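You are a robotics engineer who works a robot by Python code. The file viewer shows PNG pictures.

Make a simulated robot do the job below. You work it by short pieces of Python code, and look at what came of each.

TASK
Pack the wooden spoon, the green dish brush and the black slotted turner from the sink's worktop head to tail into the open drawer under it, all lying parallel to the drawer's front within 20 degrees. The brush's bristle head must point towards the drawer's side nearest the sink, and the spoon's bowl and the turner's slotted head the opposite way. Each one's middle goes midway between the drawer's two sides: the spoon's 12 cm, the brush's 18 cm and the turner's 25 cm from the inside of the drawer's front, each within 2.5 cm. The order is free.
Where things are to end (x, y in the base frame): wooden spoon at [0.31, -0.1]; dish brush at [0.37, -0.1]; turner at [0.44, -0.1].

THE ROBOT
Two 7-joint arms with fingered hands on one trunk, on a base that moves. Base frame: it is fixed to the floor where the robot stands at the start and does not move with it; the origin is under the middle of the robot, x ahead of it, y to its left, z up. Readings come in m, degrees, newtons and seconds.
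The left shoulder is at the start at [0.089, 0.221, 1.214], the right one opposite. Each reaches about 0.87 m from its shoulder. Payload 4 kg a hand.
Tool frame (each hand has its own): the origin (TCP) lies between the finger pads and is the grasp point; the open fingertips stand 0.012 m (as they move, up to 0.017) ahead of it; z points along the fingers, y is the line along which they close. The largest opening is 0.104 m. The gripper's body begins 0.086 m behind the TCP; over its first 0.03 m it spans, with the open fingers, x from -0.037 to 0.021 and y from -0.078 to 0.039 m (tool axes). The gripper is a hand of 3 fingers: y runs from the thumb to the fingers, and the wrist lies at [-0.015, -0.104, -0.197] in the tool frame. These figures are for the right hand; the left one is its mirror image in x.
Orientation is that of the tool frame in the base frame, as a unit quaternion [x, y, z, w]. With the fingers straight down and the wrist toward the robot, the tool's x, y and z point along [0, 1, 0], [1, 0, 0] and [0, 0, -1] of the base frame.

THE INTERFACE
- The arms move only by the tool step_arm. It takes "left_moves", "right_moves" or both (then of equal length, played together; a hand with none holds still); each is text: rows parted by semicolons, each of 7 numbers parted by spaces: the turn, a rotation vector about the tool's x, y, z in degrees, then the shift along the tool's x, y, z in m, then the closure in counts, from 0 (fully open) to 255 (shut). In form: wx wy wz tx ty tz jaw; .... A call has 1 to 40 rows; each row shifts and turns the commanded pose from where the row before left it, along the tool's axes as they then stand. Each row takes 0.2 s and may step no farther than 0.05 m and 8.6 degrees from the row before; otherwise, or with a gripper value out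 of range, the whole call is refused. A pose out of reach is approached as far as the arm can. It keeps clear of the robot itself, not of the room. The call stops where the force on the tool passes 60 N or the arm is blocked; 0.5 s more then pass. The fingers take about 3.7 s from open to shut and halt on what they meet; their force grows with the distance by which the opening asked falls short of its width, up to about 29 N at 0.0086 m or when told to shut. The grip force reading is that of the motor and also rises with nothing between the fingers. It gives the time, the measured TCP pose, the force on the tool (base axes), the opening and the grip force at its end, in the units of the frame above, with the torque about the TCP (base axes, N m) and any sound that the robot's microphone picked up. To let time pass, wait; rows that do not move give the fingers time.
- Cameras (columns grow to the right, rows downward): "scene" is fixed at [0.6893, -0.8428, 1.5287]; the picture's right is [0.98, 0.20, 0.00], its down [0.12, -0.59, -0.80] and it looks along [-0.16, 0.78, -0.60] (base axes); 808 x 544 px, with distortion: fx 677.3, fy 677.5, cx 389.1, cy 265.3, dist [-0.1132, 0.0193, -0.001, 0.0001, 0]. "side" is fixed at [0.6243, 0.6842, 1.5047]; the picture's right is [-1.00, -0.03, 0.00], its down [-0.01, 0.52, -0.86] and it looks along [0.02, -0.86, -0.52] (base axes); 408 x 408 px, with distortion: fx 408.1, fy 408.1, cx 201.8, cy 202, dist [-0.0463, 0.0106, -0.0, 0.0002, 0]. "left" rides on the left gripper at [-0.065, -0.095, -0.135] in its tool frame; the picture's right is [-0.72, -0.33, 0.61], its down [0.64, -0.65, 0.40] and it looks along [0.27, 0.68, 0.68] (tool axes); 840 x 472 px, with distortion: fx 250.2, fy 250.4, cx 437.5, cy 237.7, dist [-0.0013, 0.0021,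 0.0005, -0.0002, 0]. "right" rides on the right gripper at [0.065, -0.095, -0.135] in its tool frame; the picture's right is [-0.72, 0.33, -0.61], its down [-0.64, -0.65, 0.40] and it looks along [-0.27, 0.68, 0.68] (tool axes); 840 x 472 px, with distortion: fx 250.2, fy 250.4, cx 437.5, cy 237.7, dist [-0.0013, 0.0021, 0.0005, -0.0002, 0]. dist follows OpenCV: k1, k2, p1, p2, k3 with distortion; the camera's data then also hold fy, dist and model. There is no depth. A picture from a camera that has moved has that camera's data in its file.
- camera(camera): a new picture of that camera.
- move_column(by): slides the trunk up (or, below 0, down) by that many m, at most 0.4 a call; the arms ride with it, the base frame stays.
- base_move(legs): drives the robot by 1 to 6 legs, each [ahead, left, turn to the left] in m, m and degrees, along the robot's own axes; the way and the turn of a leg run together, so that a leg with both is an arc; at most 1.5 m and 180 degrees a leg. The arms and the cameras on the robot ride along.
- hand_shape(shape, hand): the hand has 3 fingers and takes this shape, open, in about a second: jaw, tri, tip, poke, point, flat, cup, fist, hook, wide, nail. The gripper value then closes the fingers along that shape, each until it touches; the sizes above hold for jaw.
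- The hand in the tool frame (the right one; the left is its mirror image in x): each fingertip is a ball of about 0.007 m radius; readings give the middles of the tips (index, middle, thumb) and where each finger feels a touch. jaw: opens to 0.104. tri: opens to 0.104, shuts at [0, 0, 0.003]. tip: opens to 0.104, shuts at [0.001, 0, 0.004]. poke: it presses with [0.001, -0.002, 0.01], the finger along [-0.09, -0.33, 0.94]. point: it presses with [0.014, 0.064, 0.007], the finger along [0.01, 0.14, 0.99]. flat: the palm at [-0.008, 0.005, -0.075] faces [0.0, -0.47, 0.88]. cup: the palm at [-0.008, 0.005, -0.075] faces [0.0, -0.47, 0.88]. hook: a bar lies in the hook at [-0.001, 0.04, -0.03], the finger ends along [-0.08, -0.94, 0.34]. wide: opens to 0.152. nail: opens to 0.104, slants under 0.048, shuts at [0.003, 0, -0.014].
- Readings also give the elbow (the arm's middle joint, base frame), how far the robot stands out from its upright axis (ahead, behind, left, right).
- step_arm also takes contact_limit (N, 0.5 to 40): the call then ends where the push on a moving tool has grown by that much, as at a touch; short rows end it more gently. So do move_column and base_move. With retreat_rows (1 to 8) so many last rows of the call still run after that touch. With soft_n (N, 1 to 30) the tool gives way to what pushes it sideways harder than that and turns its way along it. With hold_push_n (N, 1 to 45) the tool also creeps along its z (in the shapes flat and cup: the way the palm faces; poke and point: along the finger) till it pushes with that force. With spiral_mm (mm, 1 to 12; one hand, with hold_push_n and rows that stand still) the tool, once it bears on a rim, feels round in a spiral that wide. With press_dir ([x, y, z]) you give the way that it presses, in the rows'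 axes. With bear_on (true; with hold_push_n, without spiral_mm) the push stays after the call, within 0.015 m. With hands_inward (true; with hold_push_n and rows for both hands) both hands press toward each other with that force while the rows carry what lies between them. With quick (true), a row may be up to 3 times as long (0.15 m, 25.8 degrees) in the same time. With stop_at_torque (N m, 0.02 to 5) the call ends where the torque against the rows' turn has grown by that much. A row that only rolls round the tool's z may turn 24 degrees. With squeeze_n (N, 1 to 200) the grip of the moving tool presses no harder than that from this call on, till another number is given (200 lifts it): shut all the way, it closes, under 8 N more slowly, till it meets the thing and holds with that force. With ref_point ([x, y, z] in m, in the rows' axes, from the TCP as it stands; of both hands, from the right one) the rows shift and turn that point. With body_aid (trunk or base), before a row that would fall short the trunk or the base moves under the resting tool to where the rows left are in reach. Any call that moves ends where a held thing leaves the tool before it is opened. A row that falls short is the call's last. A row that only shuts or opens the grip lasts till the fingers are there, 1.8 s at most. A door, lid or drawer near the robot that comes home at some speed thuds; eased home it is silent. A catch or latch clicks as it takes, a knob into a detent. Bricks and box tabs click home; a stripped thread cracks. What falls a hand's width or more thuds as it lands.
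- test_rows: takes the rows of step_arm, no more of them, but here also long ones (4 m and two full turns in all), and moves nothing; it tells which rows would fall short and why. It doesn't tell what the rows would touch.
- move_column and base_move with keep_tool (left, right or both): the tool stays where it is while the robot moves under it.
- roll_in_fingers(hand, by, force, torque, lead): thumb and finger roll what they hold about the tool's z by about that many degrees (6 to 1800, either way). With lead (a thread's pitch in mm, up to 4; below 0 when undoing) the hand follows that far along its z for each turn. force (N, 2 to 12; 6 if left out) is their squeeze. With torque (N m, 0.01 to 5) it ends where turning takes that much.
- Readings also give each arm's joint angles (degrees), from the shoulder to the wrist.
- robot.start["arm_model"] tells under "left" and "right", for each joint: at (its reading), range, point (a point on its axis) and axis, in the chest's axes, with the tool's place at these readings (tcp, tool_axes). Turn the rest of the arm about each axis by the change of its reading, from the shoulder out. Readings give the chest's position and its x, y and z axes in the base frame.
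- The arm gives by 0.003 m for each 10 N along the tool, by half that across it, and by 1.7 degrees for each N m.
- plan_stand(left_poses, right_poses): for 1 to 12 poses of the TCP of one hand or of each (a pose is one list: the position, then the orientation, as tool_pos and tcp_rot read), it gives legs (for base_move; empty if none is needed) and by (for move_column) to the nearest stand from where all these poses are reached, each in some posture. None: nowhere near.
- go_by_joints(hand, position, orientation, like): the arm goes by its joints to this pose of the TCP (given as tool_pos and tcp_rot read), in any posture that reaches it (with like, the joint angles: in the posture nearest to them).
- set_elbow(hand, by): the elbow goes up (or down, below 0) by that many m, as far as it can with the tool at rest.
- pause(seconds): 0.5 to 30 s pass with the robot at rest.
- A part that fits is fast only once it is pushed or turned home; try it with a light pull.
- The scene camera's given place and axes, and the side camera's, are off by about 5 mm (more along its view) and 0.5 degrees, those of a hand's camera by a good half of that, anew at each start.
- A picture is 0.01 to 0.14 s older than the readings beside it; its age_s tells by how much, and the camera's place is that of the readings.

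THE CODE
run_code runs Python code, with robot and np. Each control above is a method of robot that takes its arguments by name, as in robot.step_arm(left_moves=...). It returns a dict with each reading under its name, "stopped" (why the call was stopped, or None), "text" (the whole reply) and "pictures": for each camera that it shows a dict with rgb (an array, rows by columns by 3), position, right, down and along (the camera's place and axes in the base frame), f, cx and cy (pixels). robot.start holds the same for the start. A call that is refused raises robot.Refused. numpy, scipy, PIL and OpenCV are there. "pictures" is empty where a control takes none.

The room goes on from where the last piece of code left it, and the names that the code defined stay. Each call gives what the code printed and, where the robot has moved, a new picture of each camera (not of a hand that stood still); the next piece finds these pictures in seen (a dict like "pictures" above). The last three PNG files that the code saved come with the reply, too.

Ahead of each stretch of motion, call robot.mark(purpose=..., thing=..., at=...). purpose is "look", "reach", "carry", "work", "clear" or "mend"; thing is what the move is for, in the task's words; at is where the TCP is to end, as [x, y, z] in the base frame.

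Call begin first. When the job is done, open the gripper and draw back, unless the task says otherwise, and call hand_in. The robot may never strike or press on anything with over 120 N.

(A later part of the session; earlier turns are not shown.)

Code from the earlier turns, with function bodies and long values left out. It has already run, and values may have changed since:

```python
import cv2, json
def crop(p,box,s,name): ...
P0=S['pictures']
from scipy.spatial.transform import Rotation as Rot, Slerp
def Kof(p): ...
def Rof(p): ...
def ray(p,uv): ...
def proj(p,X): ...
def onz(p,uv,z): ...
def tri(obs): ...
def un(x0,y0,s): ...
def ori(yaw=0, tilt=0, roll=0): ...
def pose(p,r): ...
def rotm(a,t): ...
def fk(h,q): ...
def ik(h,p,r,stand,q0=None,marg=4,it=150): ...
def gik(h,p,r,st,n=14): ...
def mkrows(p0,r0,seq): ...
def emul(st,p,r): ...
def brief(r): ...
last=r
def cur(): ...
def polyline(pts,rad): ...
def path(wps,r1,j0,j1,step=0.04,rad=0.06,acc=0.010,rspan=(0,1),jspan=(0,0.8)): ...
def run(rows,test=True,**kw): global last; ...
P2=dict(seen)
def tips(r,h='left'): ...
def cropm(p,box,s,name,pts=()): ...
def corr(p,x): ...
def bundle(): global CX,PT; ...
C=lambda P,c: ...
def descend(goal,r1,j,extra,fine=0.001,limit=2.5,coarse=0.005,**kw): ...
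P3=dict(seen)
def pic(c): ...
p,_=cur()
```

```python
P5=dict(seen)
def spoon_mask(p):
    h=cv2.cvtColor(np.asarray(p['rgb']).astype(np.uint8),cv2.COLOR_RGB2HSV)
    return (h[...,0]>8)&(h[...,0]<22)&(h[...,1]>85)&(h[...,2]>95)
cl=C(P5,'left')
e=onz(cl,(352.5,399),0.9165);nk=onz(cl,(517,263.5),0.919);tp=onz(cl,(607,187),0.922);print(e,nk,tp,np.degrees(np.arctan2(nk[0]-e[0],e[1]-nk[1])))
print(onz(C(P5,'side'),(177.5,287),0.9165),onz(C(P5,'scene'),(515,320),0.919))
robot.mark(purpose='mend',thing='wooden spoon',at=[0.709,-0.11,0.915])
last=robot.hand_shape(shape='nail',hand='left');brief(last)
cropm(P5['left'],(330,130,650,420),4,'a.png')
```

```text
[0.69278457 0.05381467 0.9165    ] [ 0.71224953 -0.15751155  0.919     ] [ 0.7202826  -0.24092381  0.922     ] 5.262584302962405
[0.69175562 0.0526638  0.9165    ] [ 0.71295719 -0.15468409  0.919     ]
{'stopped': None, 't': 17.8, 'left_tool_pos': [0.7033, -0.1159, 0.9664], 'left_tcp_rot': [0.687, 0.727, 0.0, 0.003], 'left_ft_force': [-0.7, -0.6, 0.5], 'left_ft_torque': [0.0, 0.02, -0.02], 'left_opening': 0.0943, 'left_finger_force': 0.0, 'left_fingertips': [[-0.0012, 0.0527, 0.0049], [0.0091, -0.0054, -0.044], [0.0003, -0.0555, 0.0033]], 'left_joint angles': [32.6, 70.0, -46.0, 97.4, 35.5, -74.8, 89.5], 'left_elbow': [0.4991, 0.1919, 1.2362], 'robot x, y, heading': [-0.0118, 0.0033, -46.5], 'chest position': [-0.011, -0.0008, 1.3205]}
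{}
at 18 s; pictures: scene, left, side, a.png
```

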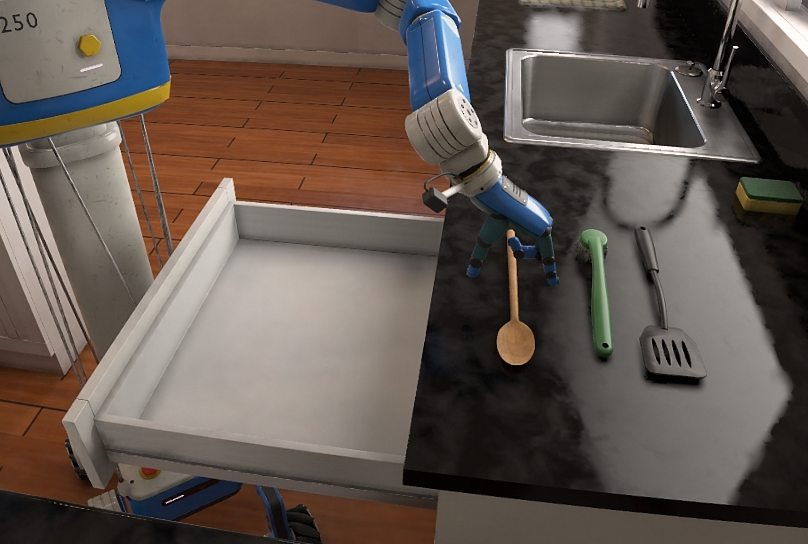

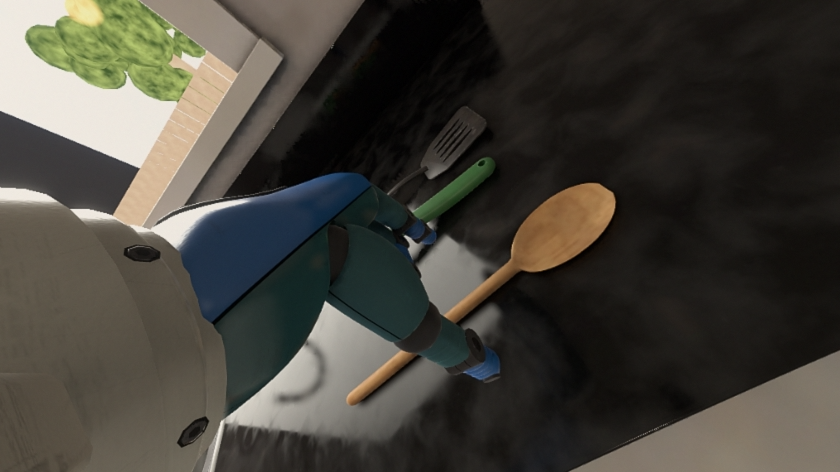

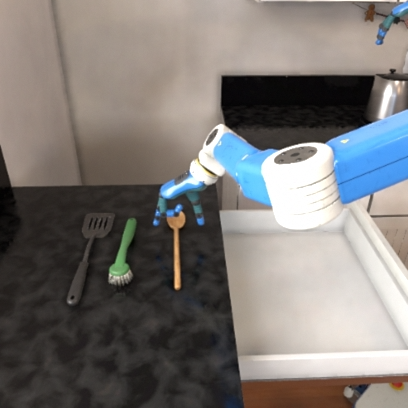

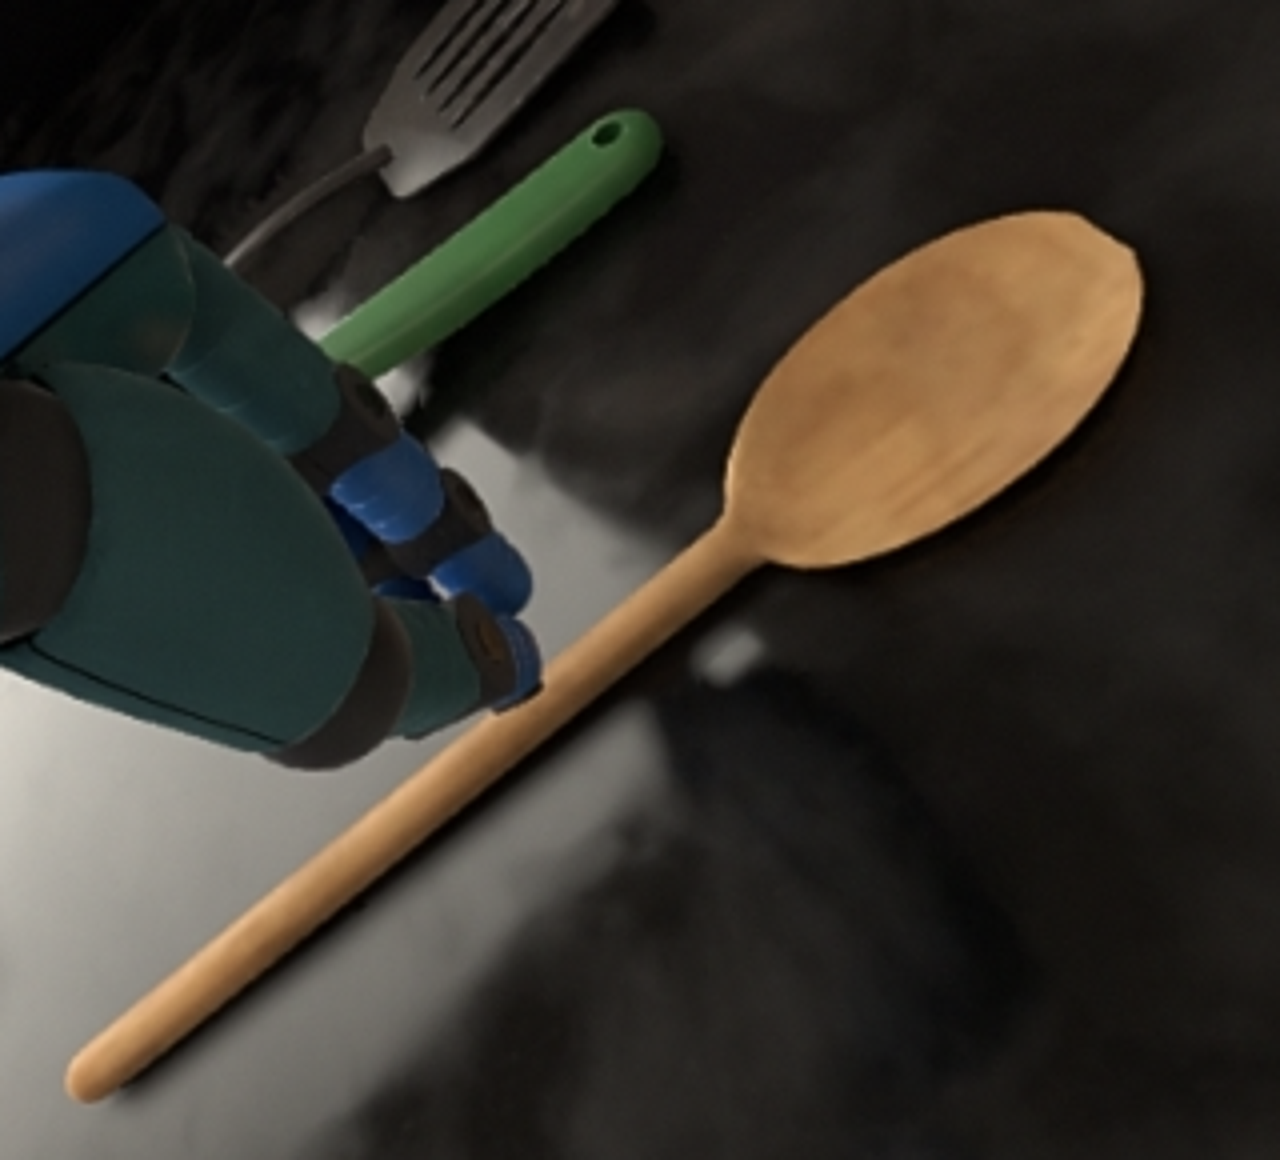

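```python
def line(goal,r1,j0,j1,n,jn=None):
    p,r=cur();sl=Slerp([0,1],Rot.concatenate([r,r1]));goal=np.array(goal,float);jn=jn or n
    return mkrows(p,r,[(p+(goal-p)*(i+1)/n,sl((i+1)/n),j0+(j1-j0)*min(1,(i+1)/jn)) for i in range(n)])
run(line([0.709,-0.109,0.934],ori(5.3),0,194,13,11))
cropm(pic('left'),(280,130,650,440),3,'a.png')
cropm(pic('scene'),(470,215,620,375),6,'b.png')
```

```text
{'stopped': None, 't': 21.1, 'left_tool_pos': [0.7111, -0.1105, 0.9332], 'left_tcp_rot': [0.674, 0.739, -0.001, 0.0], 'left_ft_force': [0.5, -0.6, -0.5], 'left_ft_torque': [0.03, -0.03, -0.01], 'left_opening': 0.0246, 'left_finger_force': 0.0, 'left_fingertips': [[-0.0031, 0.0166, -0.014], [0.0097, -0.0046, -0.0495], [-0.0014, -0.0214, -0.015]], 'left_joint angles': [31.3, 67.1, -47.0, 92.9, 32.9, -72.8, 90.8], 'left_elbow': [0.4961, 0.1873, 1.221], 'robot x, y, heading': [-0.0118, 0.0033, -46.5], 'chest position': [-0.011, -0.0008, 1.3205]}
{"left joints allow a turn about the tool's z of": [60.0, -110.0]}
at 21 s; pictures: scene, left, side, a.png, b.png
```

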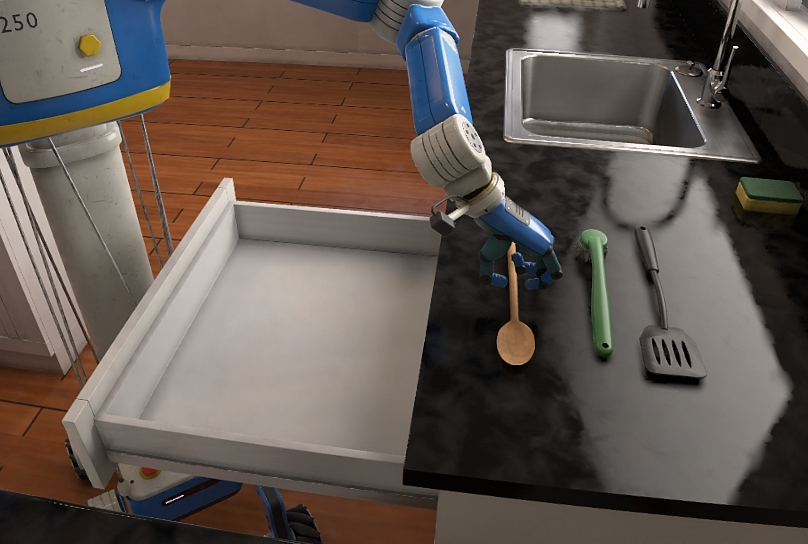

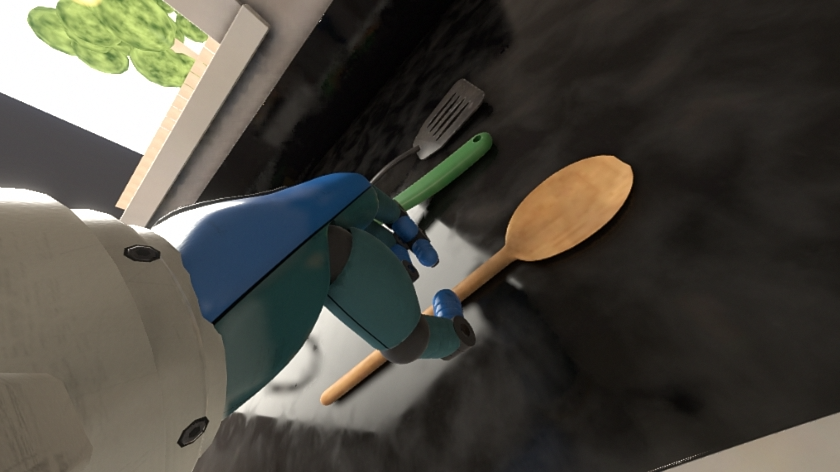

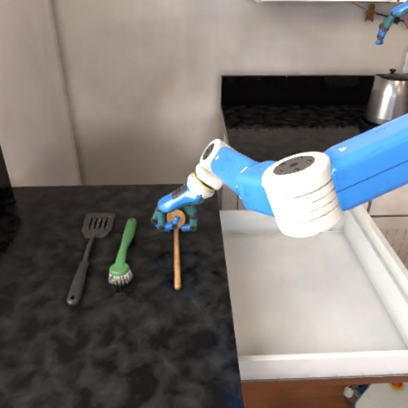

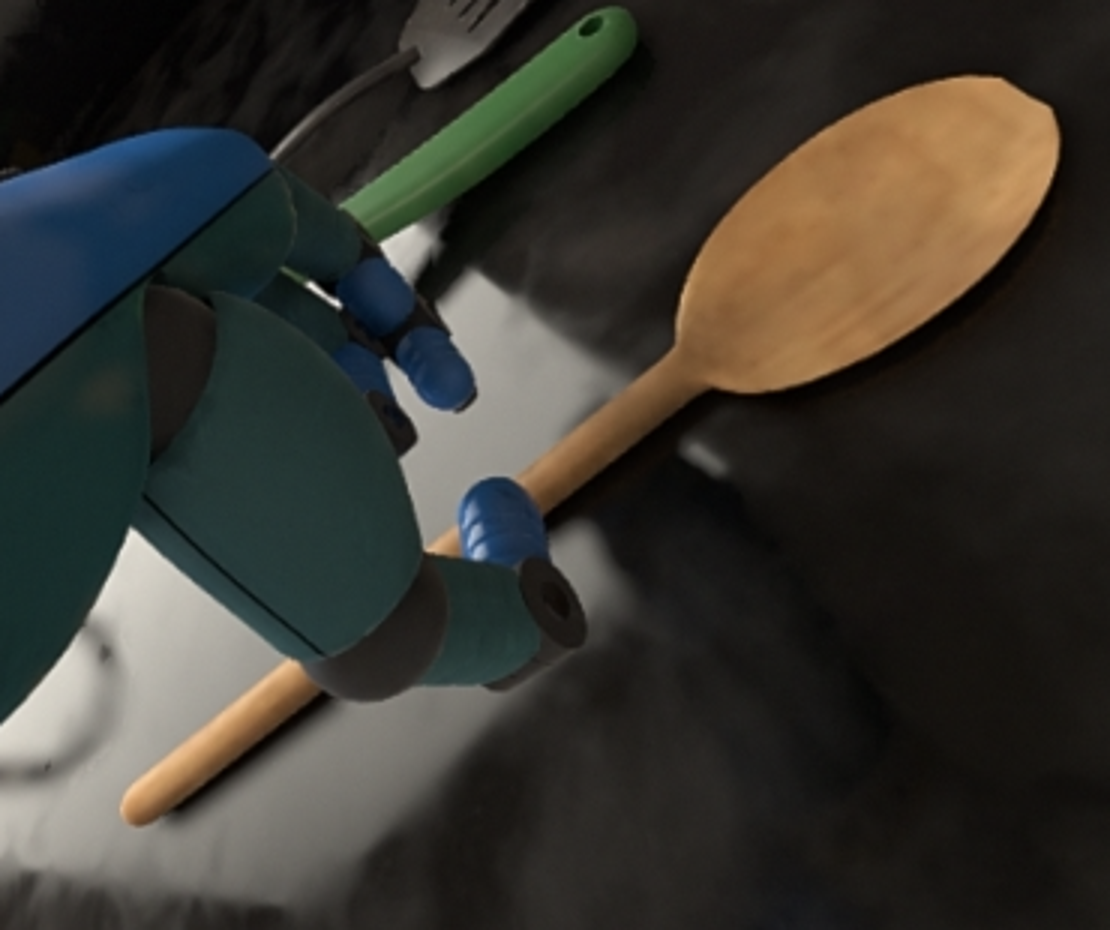

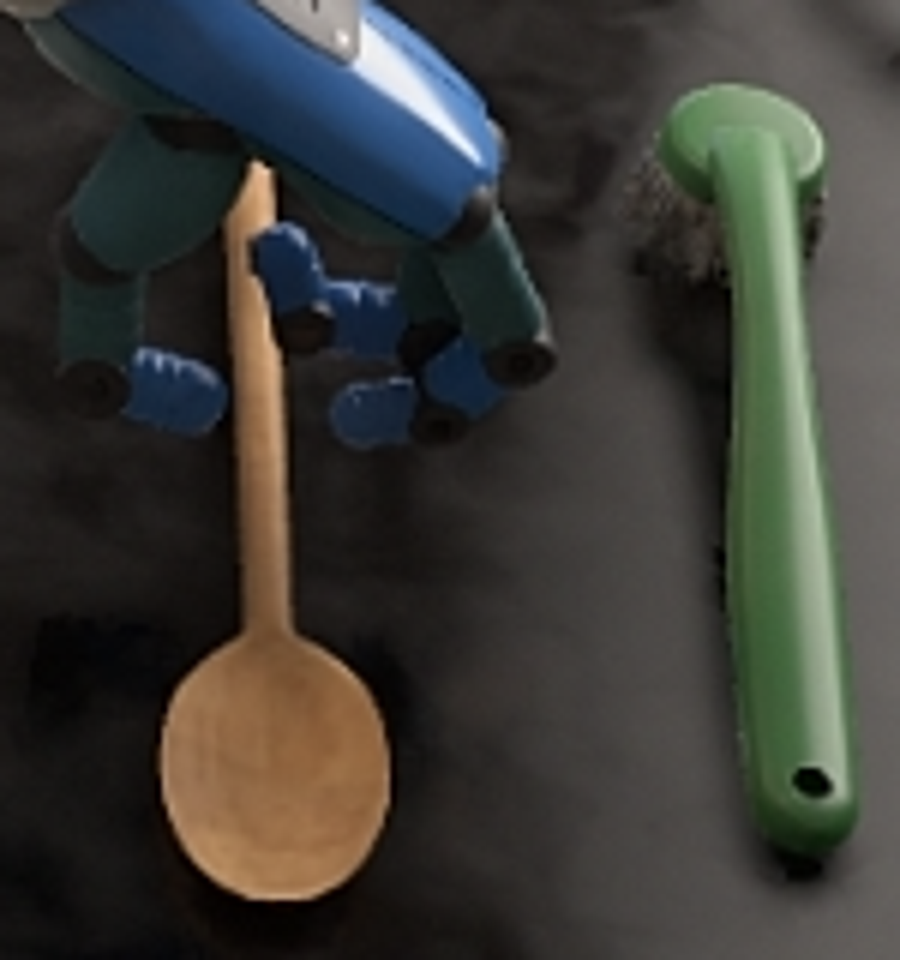

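```python
robot.mark(purpose='mend',thing='wooden spoon',at=[0.711,-0.110,0.904])
run(line([0.7107,-0.1100,0.908],ori(5.3),194,194,4))
run('0 0 0 0 0 0 194; '*4+'0 0 0 0 0 0 194',test=False,hold_push_n=3)
if last['left_ft_force'][2]>1.5 and last['left_tool_pos'][2]<0.907:
    run('0 0 0 0 0 0 255; '*3+'0 0 0 0 0 0 255',test=False,hold_push_n=3,squeeze_n=5)
cropm(pic('left'),(280,130,650,440),3,'a.png')
cropm(pic('scene'),(470,215,620,375),6,'b.png')
```

```text
{'stopped': None, 't': 23.0, 'left_tool_pos': [0.7091, -0.1099, 0.9096], 'left_tcp_rot': [0.674, 0.739, -0.001, 0.0], 'left_ft_force': [0.0, -0.1, 0.1], 'left_ft_torque': [0.01, 0.02, -0.01], 'left_opening': 0.0242, 'left_finger_force': 0.1, 'left_fingertips': [[-0.002, 0.0202, -0.0129], [0.0083, -0.0035, -0.0466], [-0.0025, -0.0204, -0.0141]], 'left_joint angles': [30.3, 64.8, -47.8, 90.2, 30.6, -70.8, 91.4], 'left_elbow': [0.4904, 0.1821, 1.2066], 'robot x, y, heading': [-0.0118, 0.0033, -46.5], 'chest position': [-0.011, -0.0007, 1.3205]}
{"left joints allow a turn about the tool's z of": [50.0, -100.0]}
{'stopped': None, 't': 24.4, 'left_tool_pos': [0.7097, -0.1101, 0.9033], 'left_tcp_rot': [0.674, 0.739, -0.001, 0.0], 'left_ft_force': [0.4, -0.7, 1.4], 'left_ft_torque': [0.01, -0.01, 0.01], 'left_opening': 0.0242, 'left_finger_force': 0.1, 'left_fingertips': [[-0.002, 0.0202, -0.0129], [0.0083, -0.0035, -0.0466], [-0.0025, -0.0204, -0.0141]], 'left_joint angles': [30.0, 64.2, -48.0, 89.5, 30.1, -70.2, 91.5], 'left_elbow': [0.4906, 0.1827, 1.2019], 'robot x, y, heading': [-0.0118, 0.0033, -46.5], 'chest position': [-0.0111, -0.0008, 1.3206]}
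{'left_mean force': [0.0, 0.06, -0.25], 'left_touch': [[-0.0063, 0.0161, -0.0053], None, None], 'right_mean force': [0.15, 0.13, -0.08], "left joints allow a turn about the tool's z of": [50.0, -100.0]}
at 24 s; pictures: scene, left, side, a.png, b.png
```

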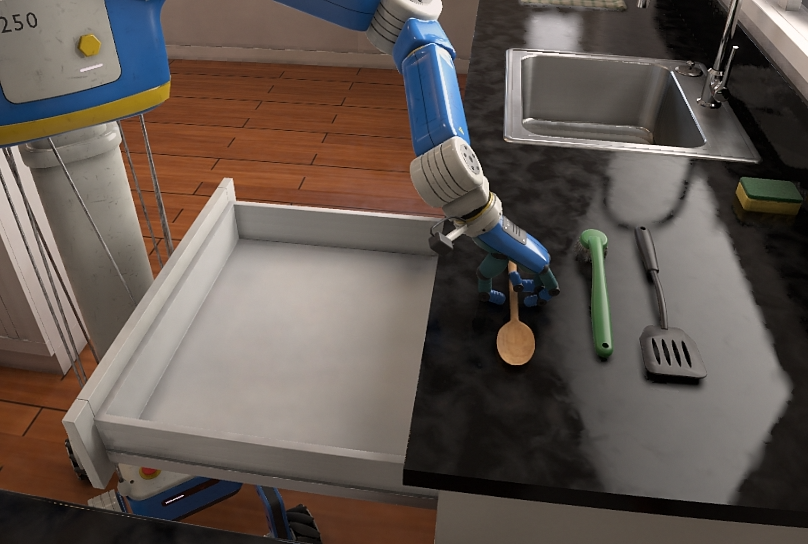

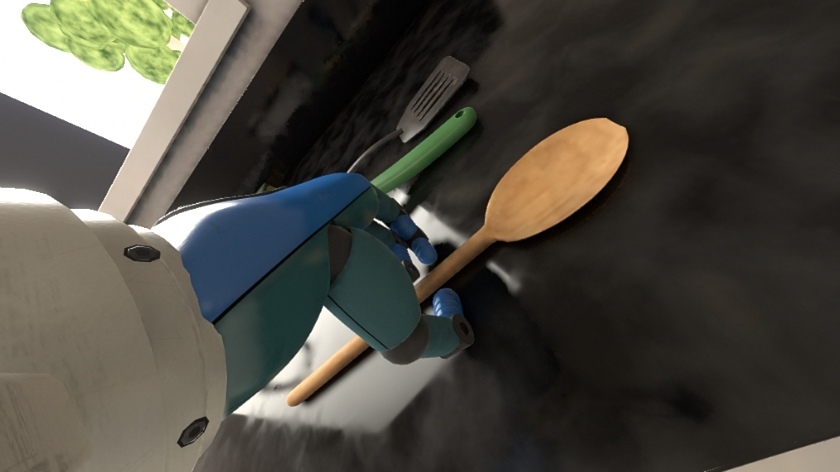

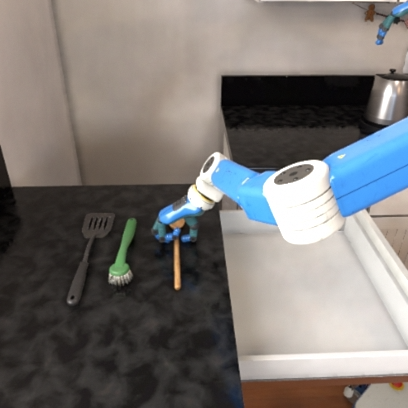

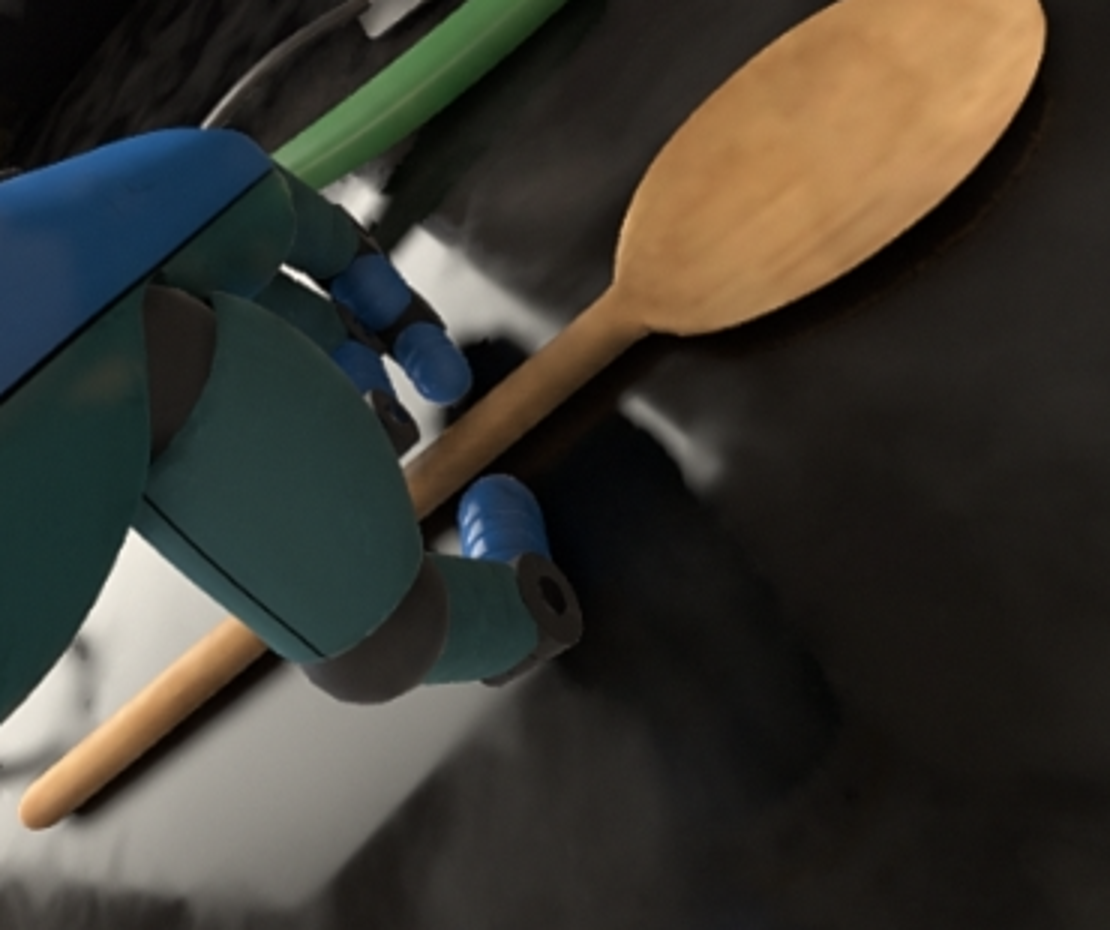

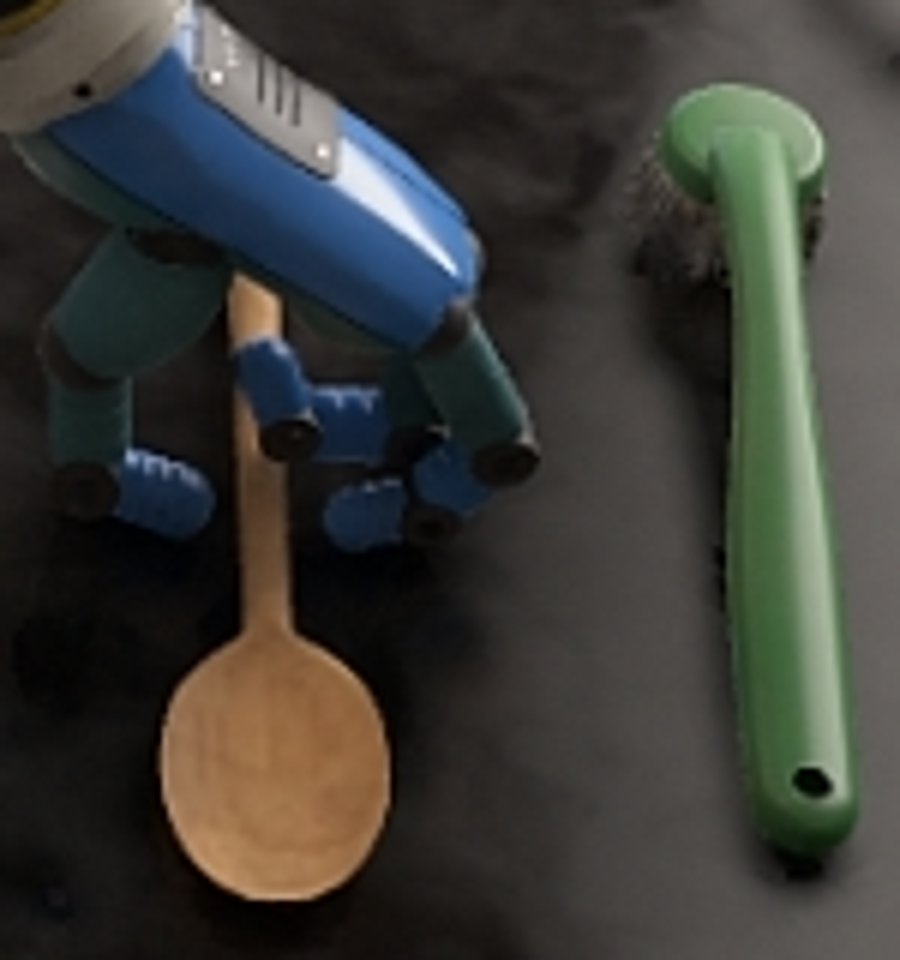

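```python
run('0 0 0 0 0 0 194; '*3+'0 0 0 0 0 0 255; '*2+'0 0 0 0 0 0 255',test=False,hold_push_n=3,squeeze_n=5)
cropm(pic('left'),(280,100,650,440),3,'a.png')
cropm(pic('scene'),(470,215,620,375),6,'b.png')
```

```text
{'stopped': None, 't': 26.9, 'left_tool_pos': [0.7099, -0.1103, 0.9033], 'left_tcp_rot': [0.674, 0.739, 0.0, 0.001], 'left_ft_force': [1.6, 0.8, 3.9], 'left_ft_torque': [-0.03, -0.02, 0.01], 'left_opening': 0.0065, 'left_finger_force': 5.4, 'left_fingertips': [[-0.0045, 0.0087, -0.0141], [0.0089, -0.004, -0.0541], [-0.0034, -0.0123, -0.0141]], 'left_joint angles': [30.0, 64.0, -48.0, 89.2, 29.9, -70.1, 91.5], 'left_elbow': [0.4891, 0.179, 1.2014], 'robot x, y, heading': [-0.0118, 0.0033, -46.5], 'chest position': [-0.0115, -0.0004, 1.3206]}
{'left_mean force': [0.75, 0.42, 2.55], 'left_touch': [[-0.0052, 0.0085, -0.0101], None, [-0.0028, -0.0079, -0.0158]], 'right_mean force': [-0.06, 0.18, 0.11], "left joints allow a turn about the tool's z of": [50.0, -100.0]}
at 27 s; pictures: scene, left, side, a.png, b.png
```

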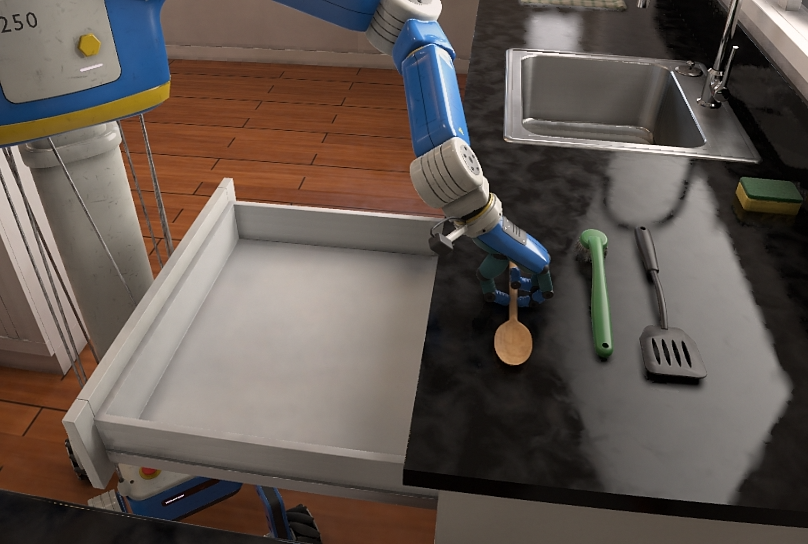

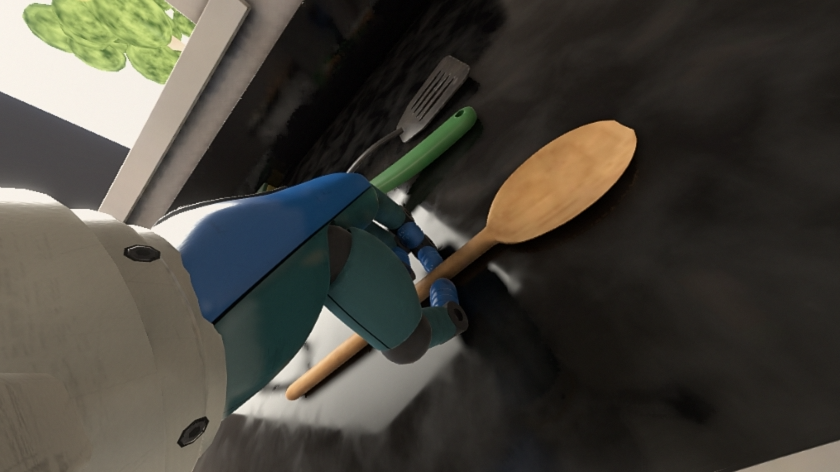

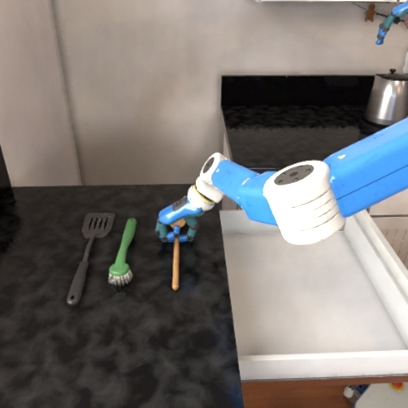

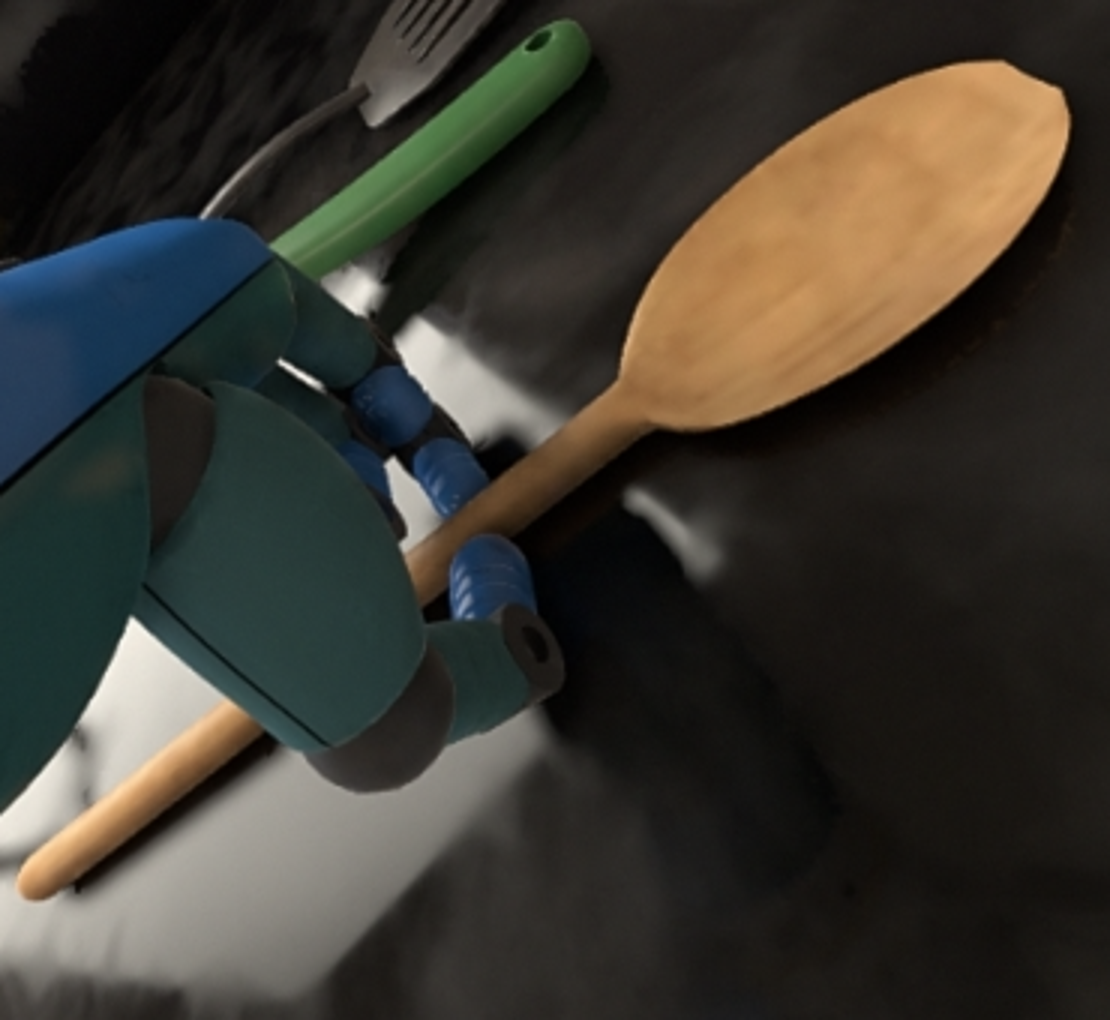

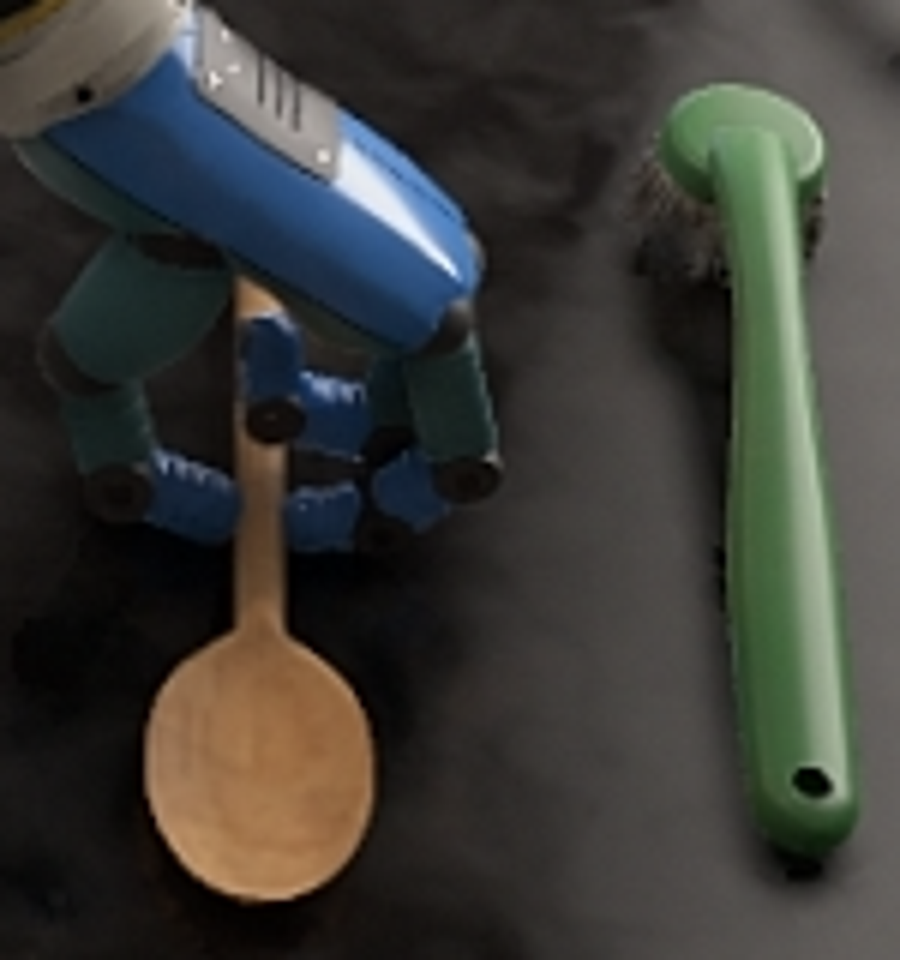

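```python
P6=dict(seen);L6=last
robot.mark(purpose='carry',thing='wooden spoon',at=[0.315,-0.122,0.762])
run('0 0 0 0 0 -0.004 255; '+'0 0 0 0 0 -0.008 255; '*4+'0 0 0 0 0 -0.006 255',test=False)
cropm(pic('left'),(280,100,650,440),3,'a.png')
cropm(pic('scene'),(470,195,620,375),6,'b.png')
```

```text
{'stopped': 'stopped in row 6 (left hand): the held thing left the tool; the commanded pose is now the measured one', 't': 28.5, 'left_tool_pos': [0.7105, -0.1101, 0.9438], 'left_tcp_rot': [0.674, 0.739, -0.001, 0.0], 'left_ft_force': [0.3, -0.6, -0.3], 'left_ft_torque': [0.01, -0.02, -0.01], 'left_opening': 0.0, 'left_finger_force': 0.6, 'left_fingertips': [[-0.0033, 0.0048, -0.0145], [0.0088, -0.0043, -0.0486], [-0.0031, -0.0076, -0.0147]], 'left_joint angles': [31.1, 67.5, -45.4, 93.7, 33.4, -73.9, 89.8], 'left_elbow': [0.4957, 0.1888, 1.2238], 'robot x, y, heading': [-0.0118, 0.0033, -46.5], 'chest position': [-0.0111, -0.0007, 1.3205]}
{"left joints allow a turn about the tool's z of": [60.0, -110.0], 'stopped in row 6 (left hand)': 'the held thing left the tool; the commanded pose is now the measured one'}
at 29 s; pictures: scene, left, side, a.png, b.png
```

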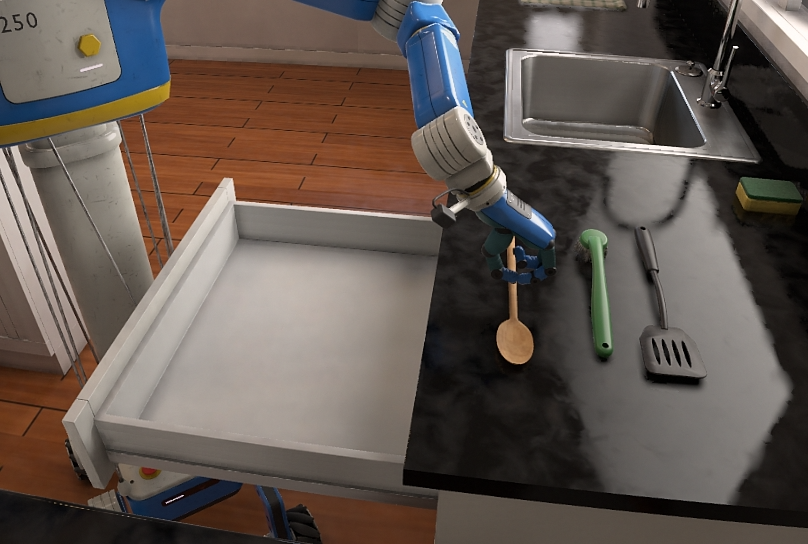

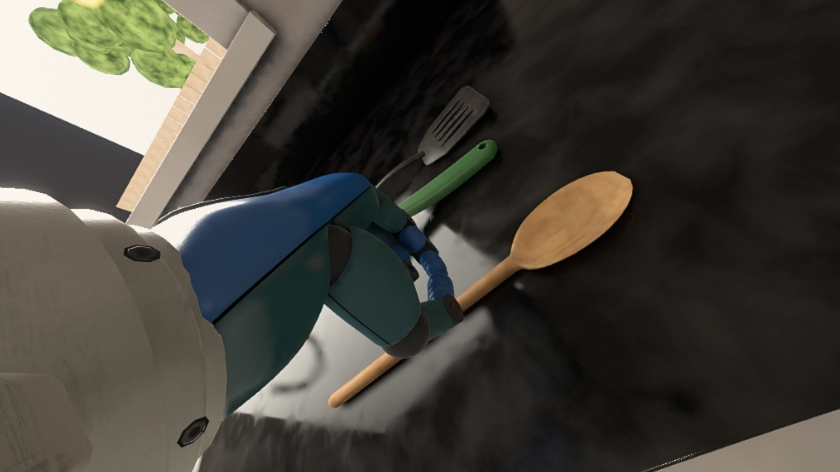

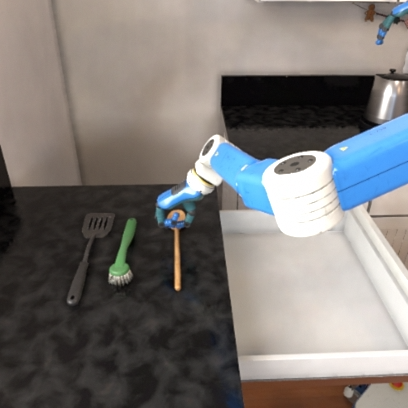

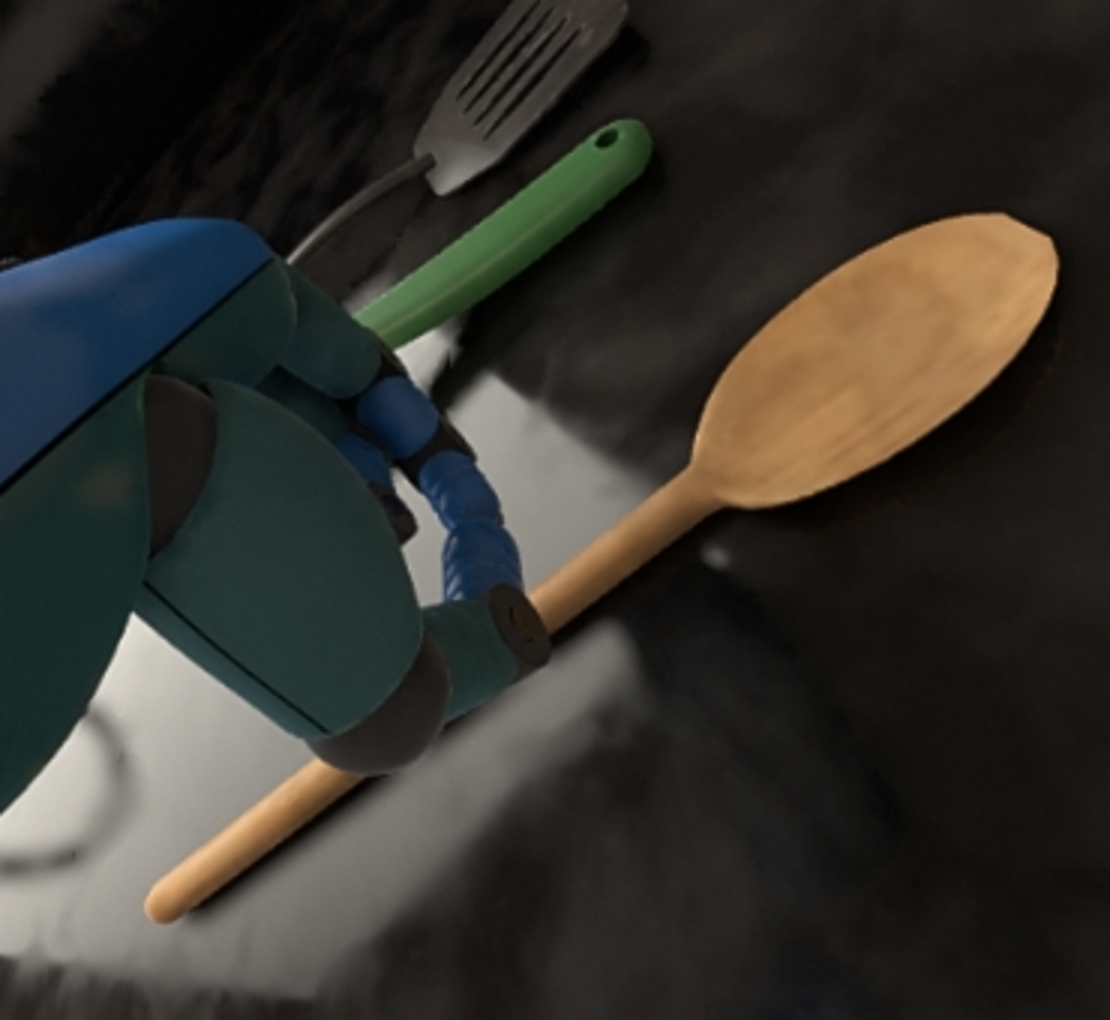

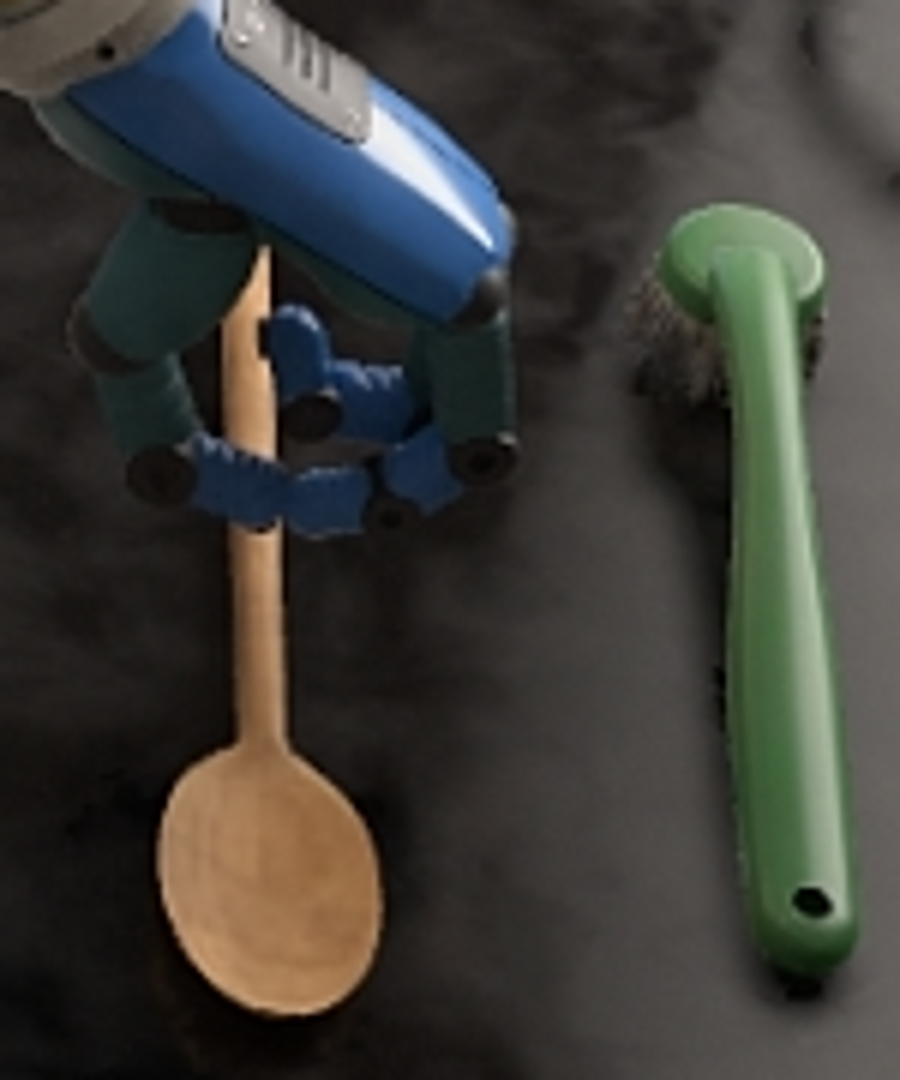

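```python
P7={c:pic(c) for c in ('left','scene','side')};L7=last
from scipy.ndimage import map_coordinates
def edges(p,A,B,ts,col='wood',half=0.014):
    im=np.asarray(p['rgb']).astype(float);sm=im.sum(2)+25
    sig=(im[...,0]-im[...,2])/sm if col=='wood' else (im[...,1]-(im[...,0]+im[...,2])/2)/sm
    out=[]
    for t in ts:
        X=A+(B-A)*t;v=X-p['position'];n=np.cross(B-A,v);n/=np.linalg.norm(n)
        s=np.linspace(-half,half,281);uv=proj(p,X+s[:,None]*n);g=map_coordinates(sig,[uv[:,1],uv[:,0]],order=1)
        i0=np.argmax(np.convolve(g,np.ones(41),'same'));th=(g[i0]+max(g[0],g[-1],0))/2;a=b=i0
        while a>0 and g[a]>th:a-=1
        while b<280 and g[b]>th:b+=1
        out.append((X,n,(s[a]+s[b])/2,s[b]-s[a]))
    return out
A,B=PT['spoon end'],PT['spoon neck'];ts=[0.05,0.2,0.35,0.82,0.88,0.94]
views=[C(P0,'scene'),C(P0,'left'),C(P0,'right'),C(P2,'left'),C(P3,'left')]
E=[edges(p,A,B,ts) for p in views]
for i,t in enumerate(ts):
    M=np.array([e[i][1][[0,2]] for e in E]);b=np.array([e[i][2] for e in E]);w=np.array([1,.6,.5,2,2])
    d=np.linalg.lstsq(M*w[:,None],b*w,rcond=None)[0]
    print((E[0][i][0]+[d[0],0,d[1]]).round(4),'widths',[round(e[i][3],4) for e in E],'off',b.round(4))
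cropm(P7['left'],(300,130,650,420),4,'a.png')
cropm(P3['left'],(400,130,640,320),5,'b.png')
cropm(P6['left'],(380,200,520,350),8,'c.png',tips(L6))
```

```text
[0.7007 0.0435 0.915 ] widths [np.float64(0.0181), np.float64(0.0135), np.float64(0.0113), np.float64(0.0128), np.float64(0.014)] off [-0.0002 -0.0024 -0.0014 -0.0009 -0.001 ]
[0.7026 0.0119 0.9147] widths [np.float64(0.018), np.float64(0.0139), np.float64(0.0116), np.float64(0.0136), np.float64(0.014)] off [-0.     -0.0021 -0.0018 -0.0014 -0.0012]
[ 0.7043 -0.0198  0.915 ] widths [np.float64(0.0172), np.float64(0.0182), np.float64(0.0113), np.float64(0.0141), np.float64(0.0151)] off [-0.0002  0.0003 -0.0018 -0.0012 -0.0017]
[ 0.7086 -0.1189  0.9199] widths [np.float64(0.0157), np.float64(0.017), np.float64(0.0147), np.float64(0.0128), np.float64(0.0142)] off [-0.0004 -0.0003 -0.0008 -0.0016  0.0001]
[ 0.7094 -0.1316  0.9198] widths [np.float64(0.0155), np.float64(0.013), np.float64(0.0137), np.float64(0.0121), np.float64(0.0137)] off [-0.0004 -0.0015 -0.0024 -0.0017  0.0004]
[ 0.71   -0.1442  0.9199] widths [np.float64(0.0152), np.float64(0.0167), np.float64(0.0178), np.float64(0.0123), np.float64(0.0128)] off [-0.0005  0.     -0.0015 -0.0016 -0.0001]
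at 29 s; pictures: a.png, b.png, c.png
```

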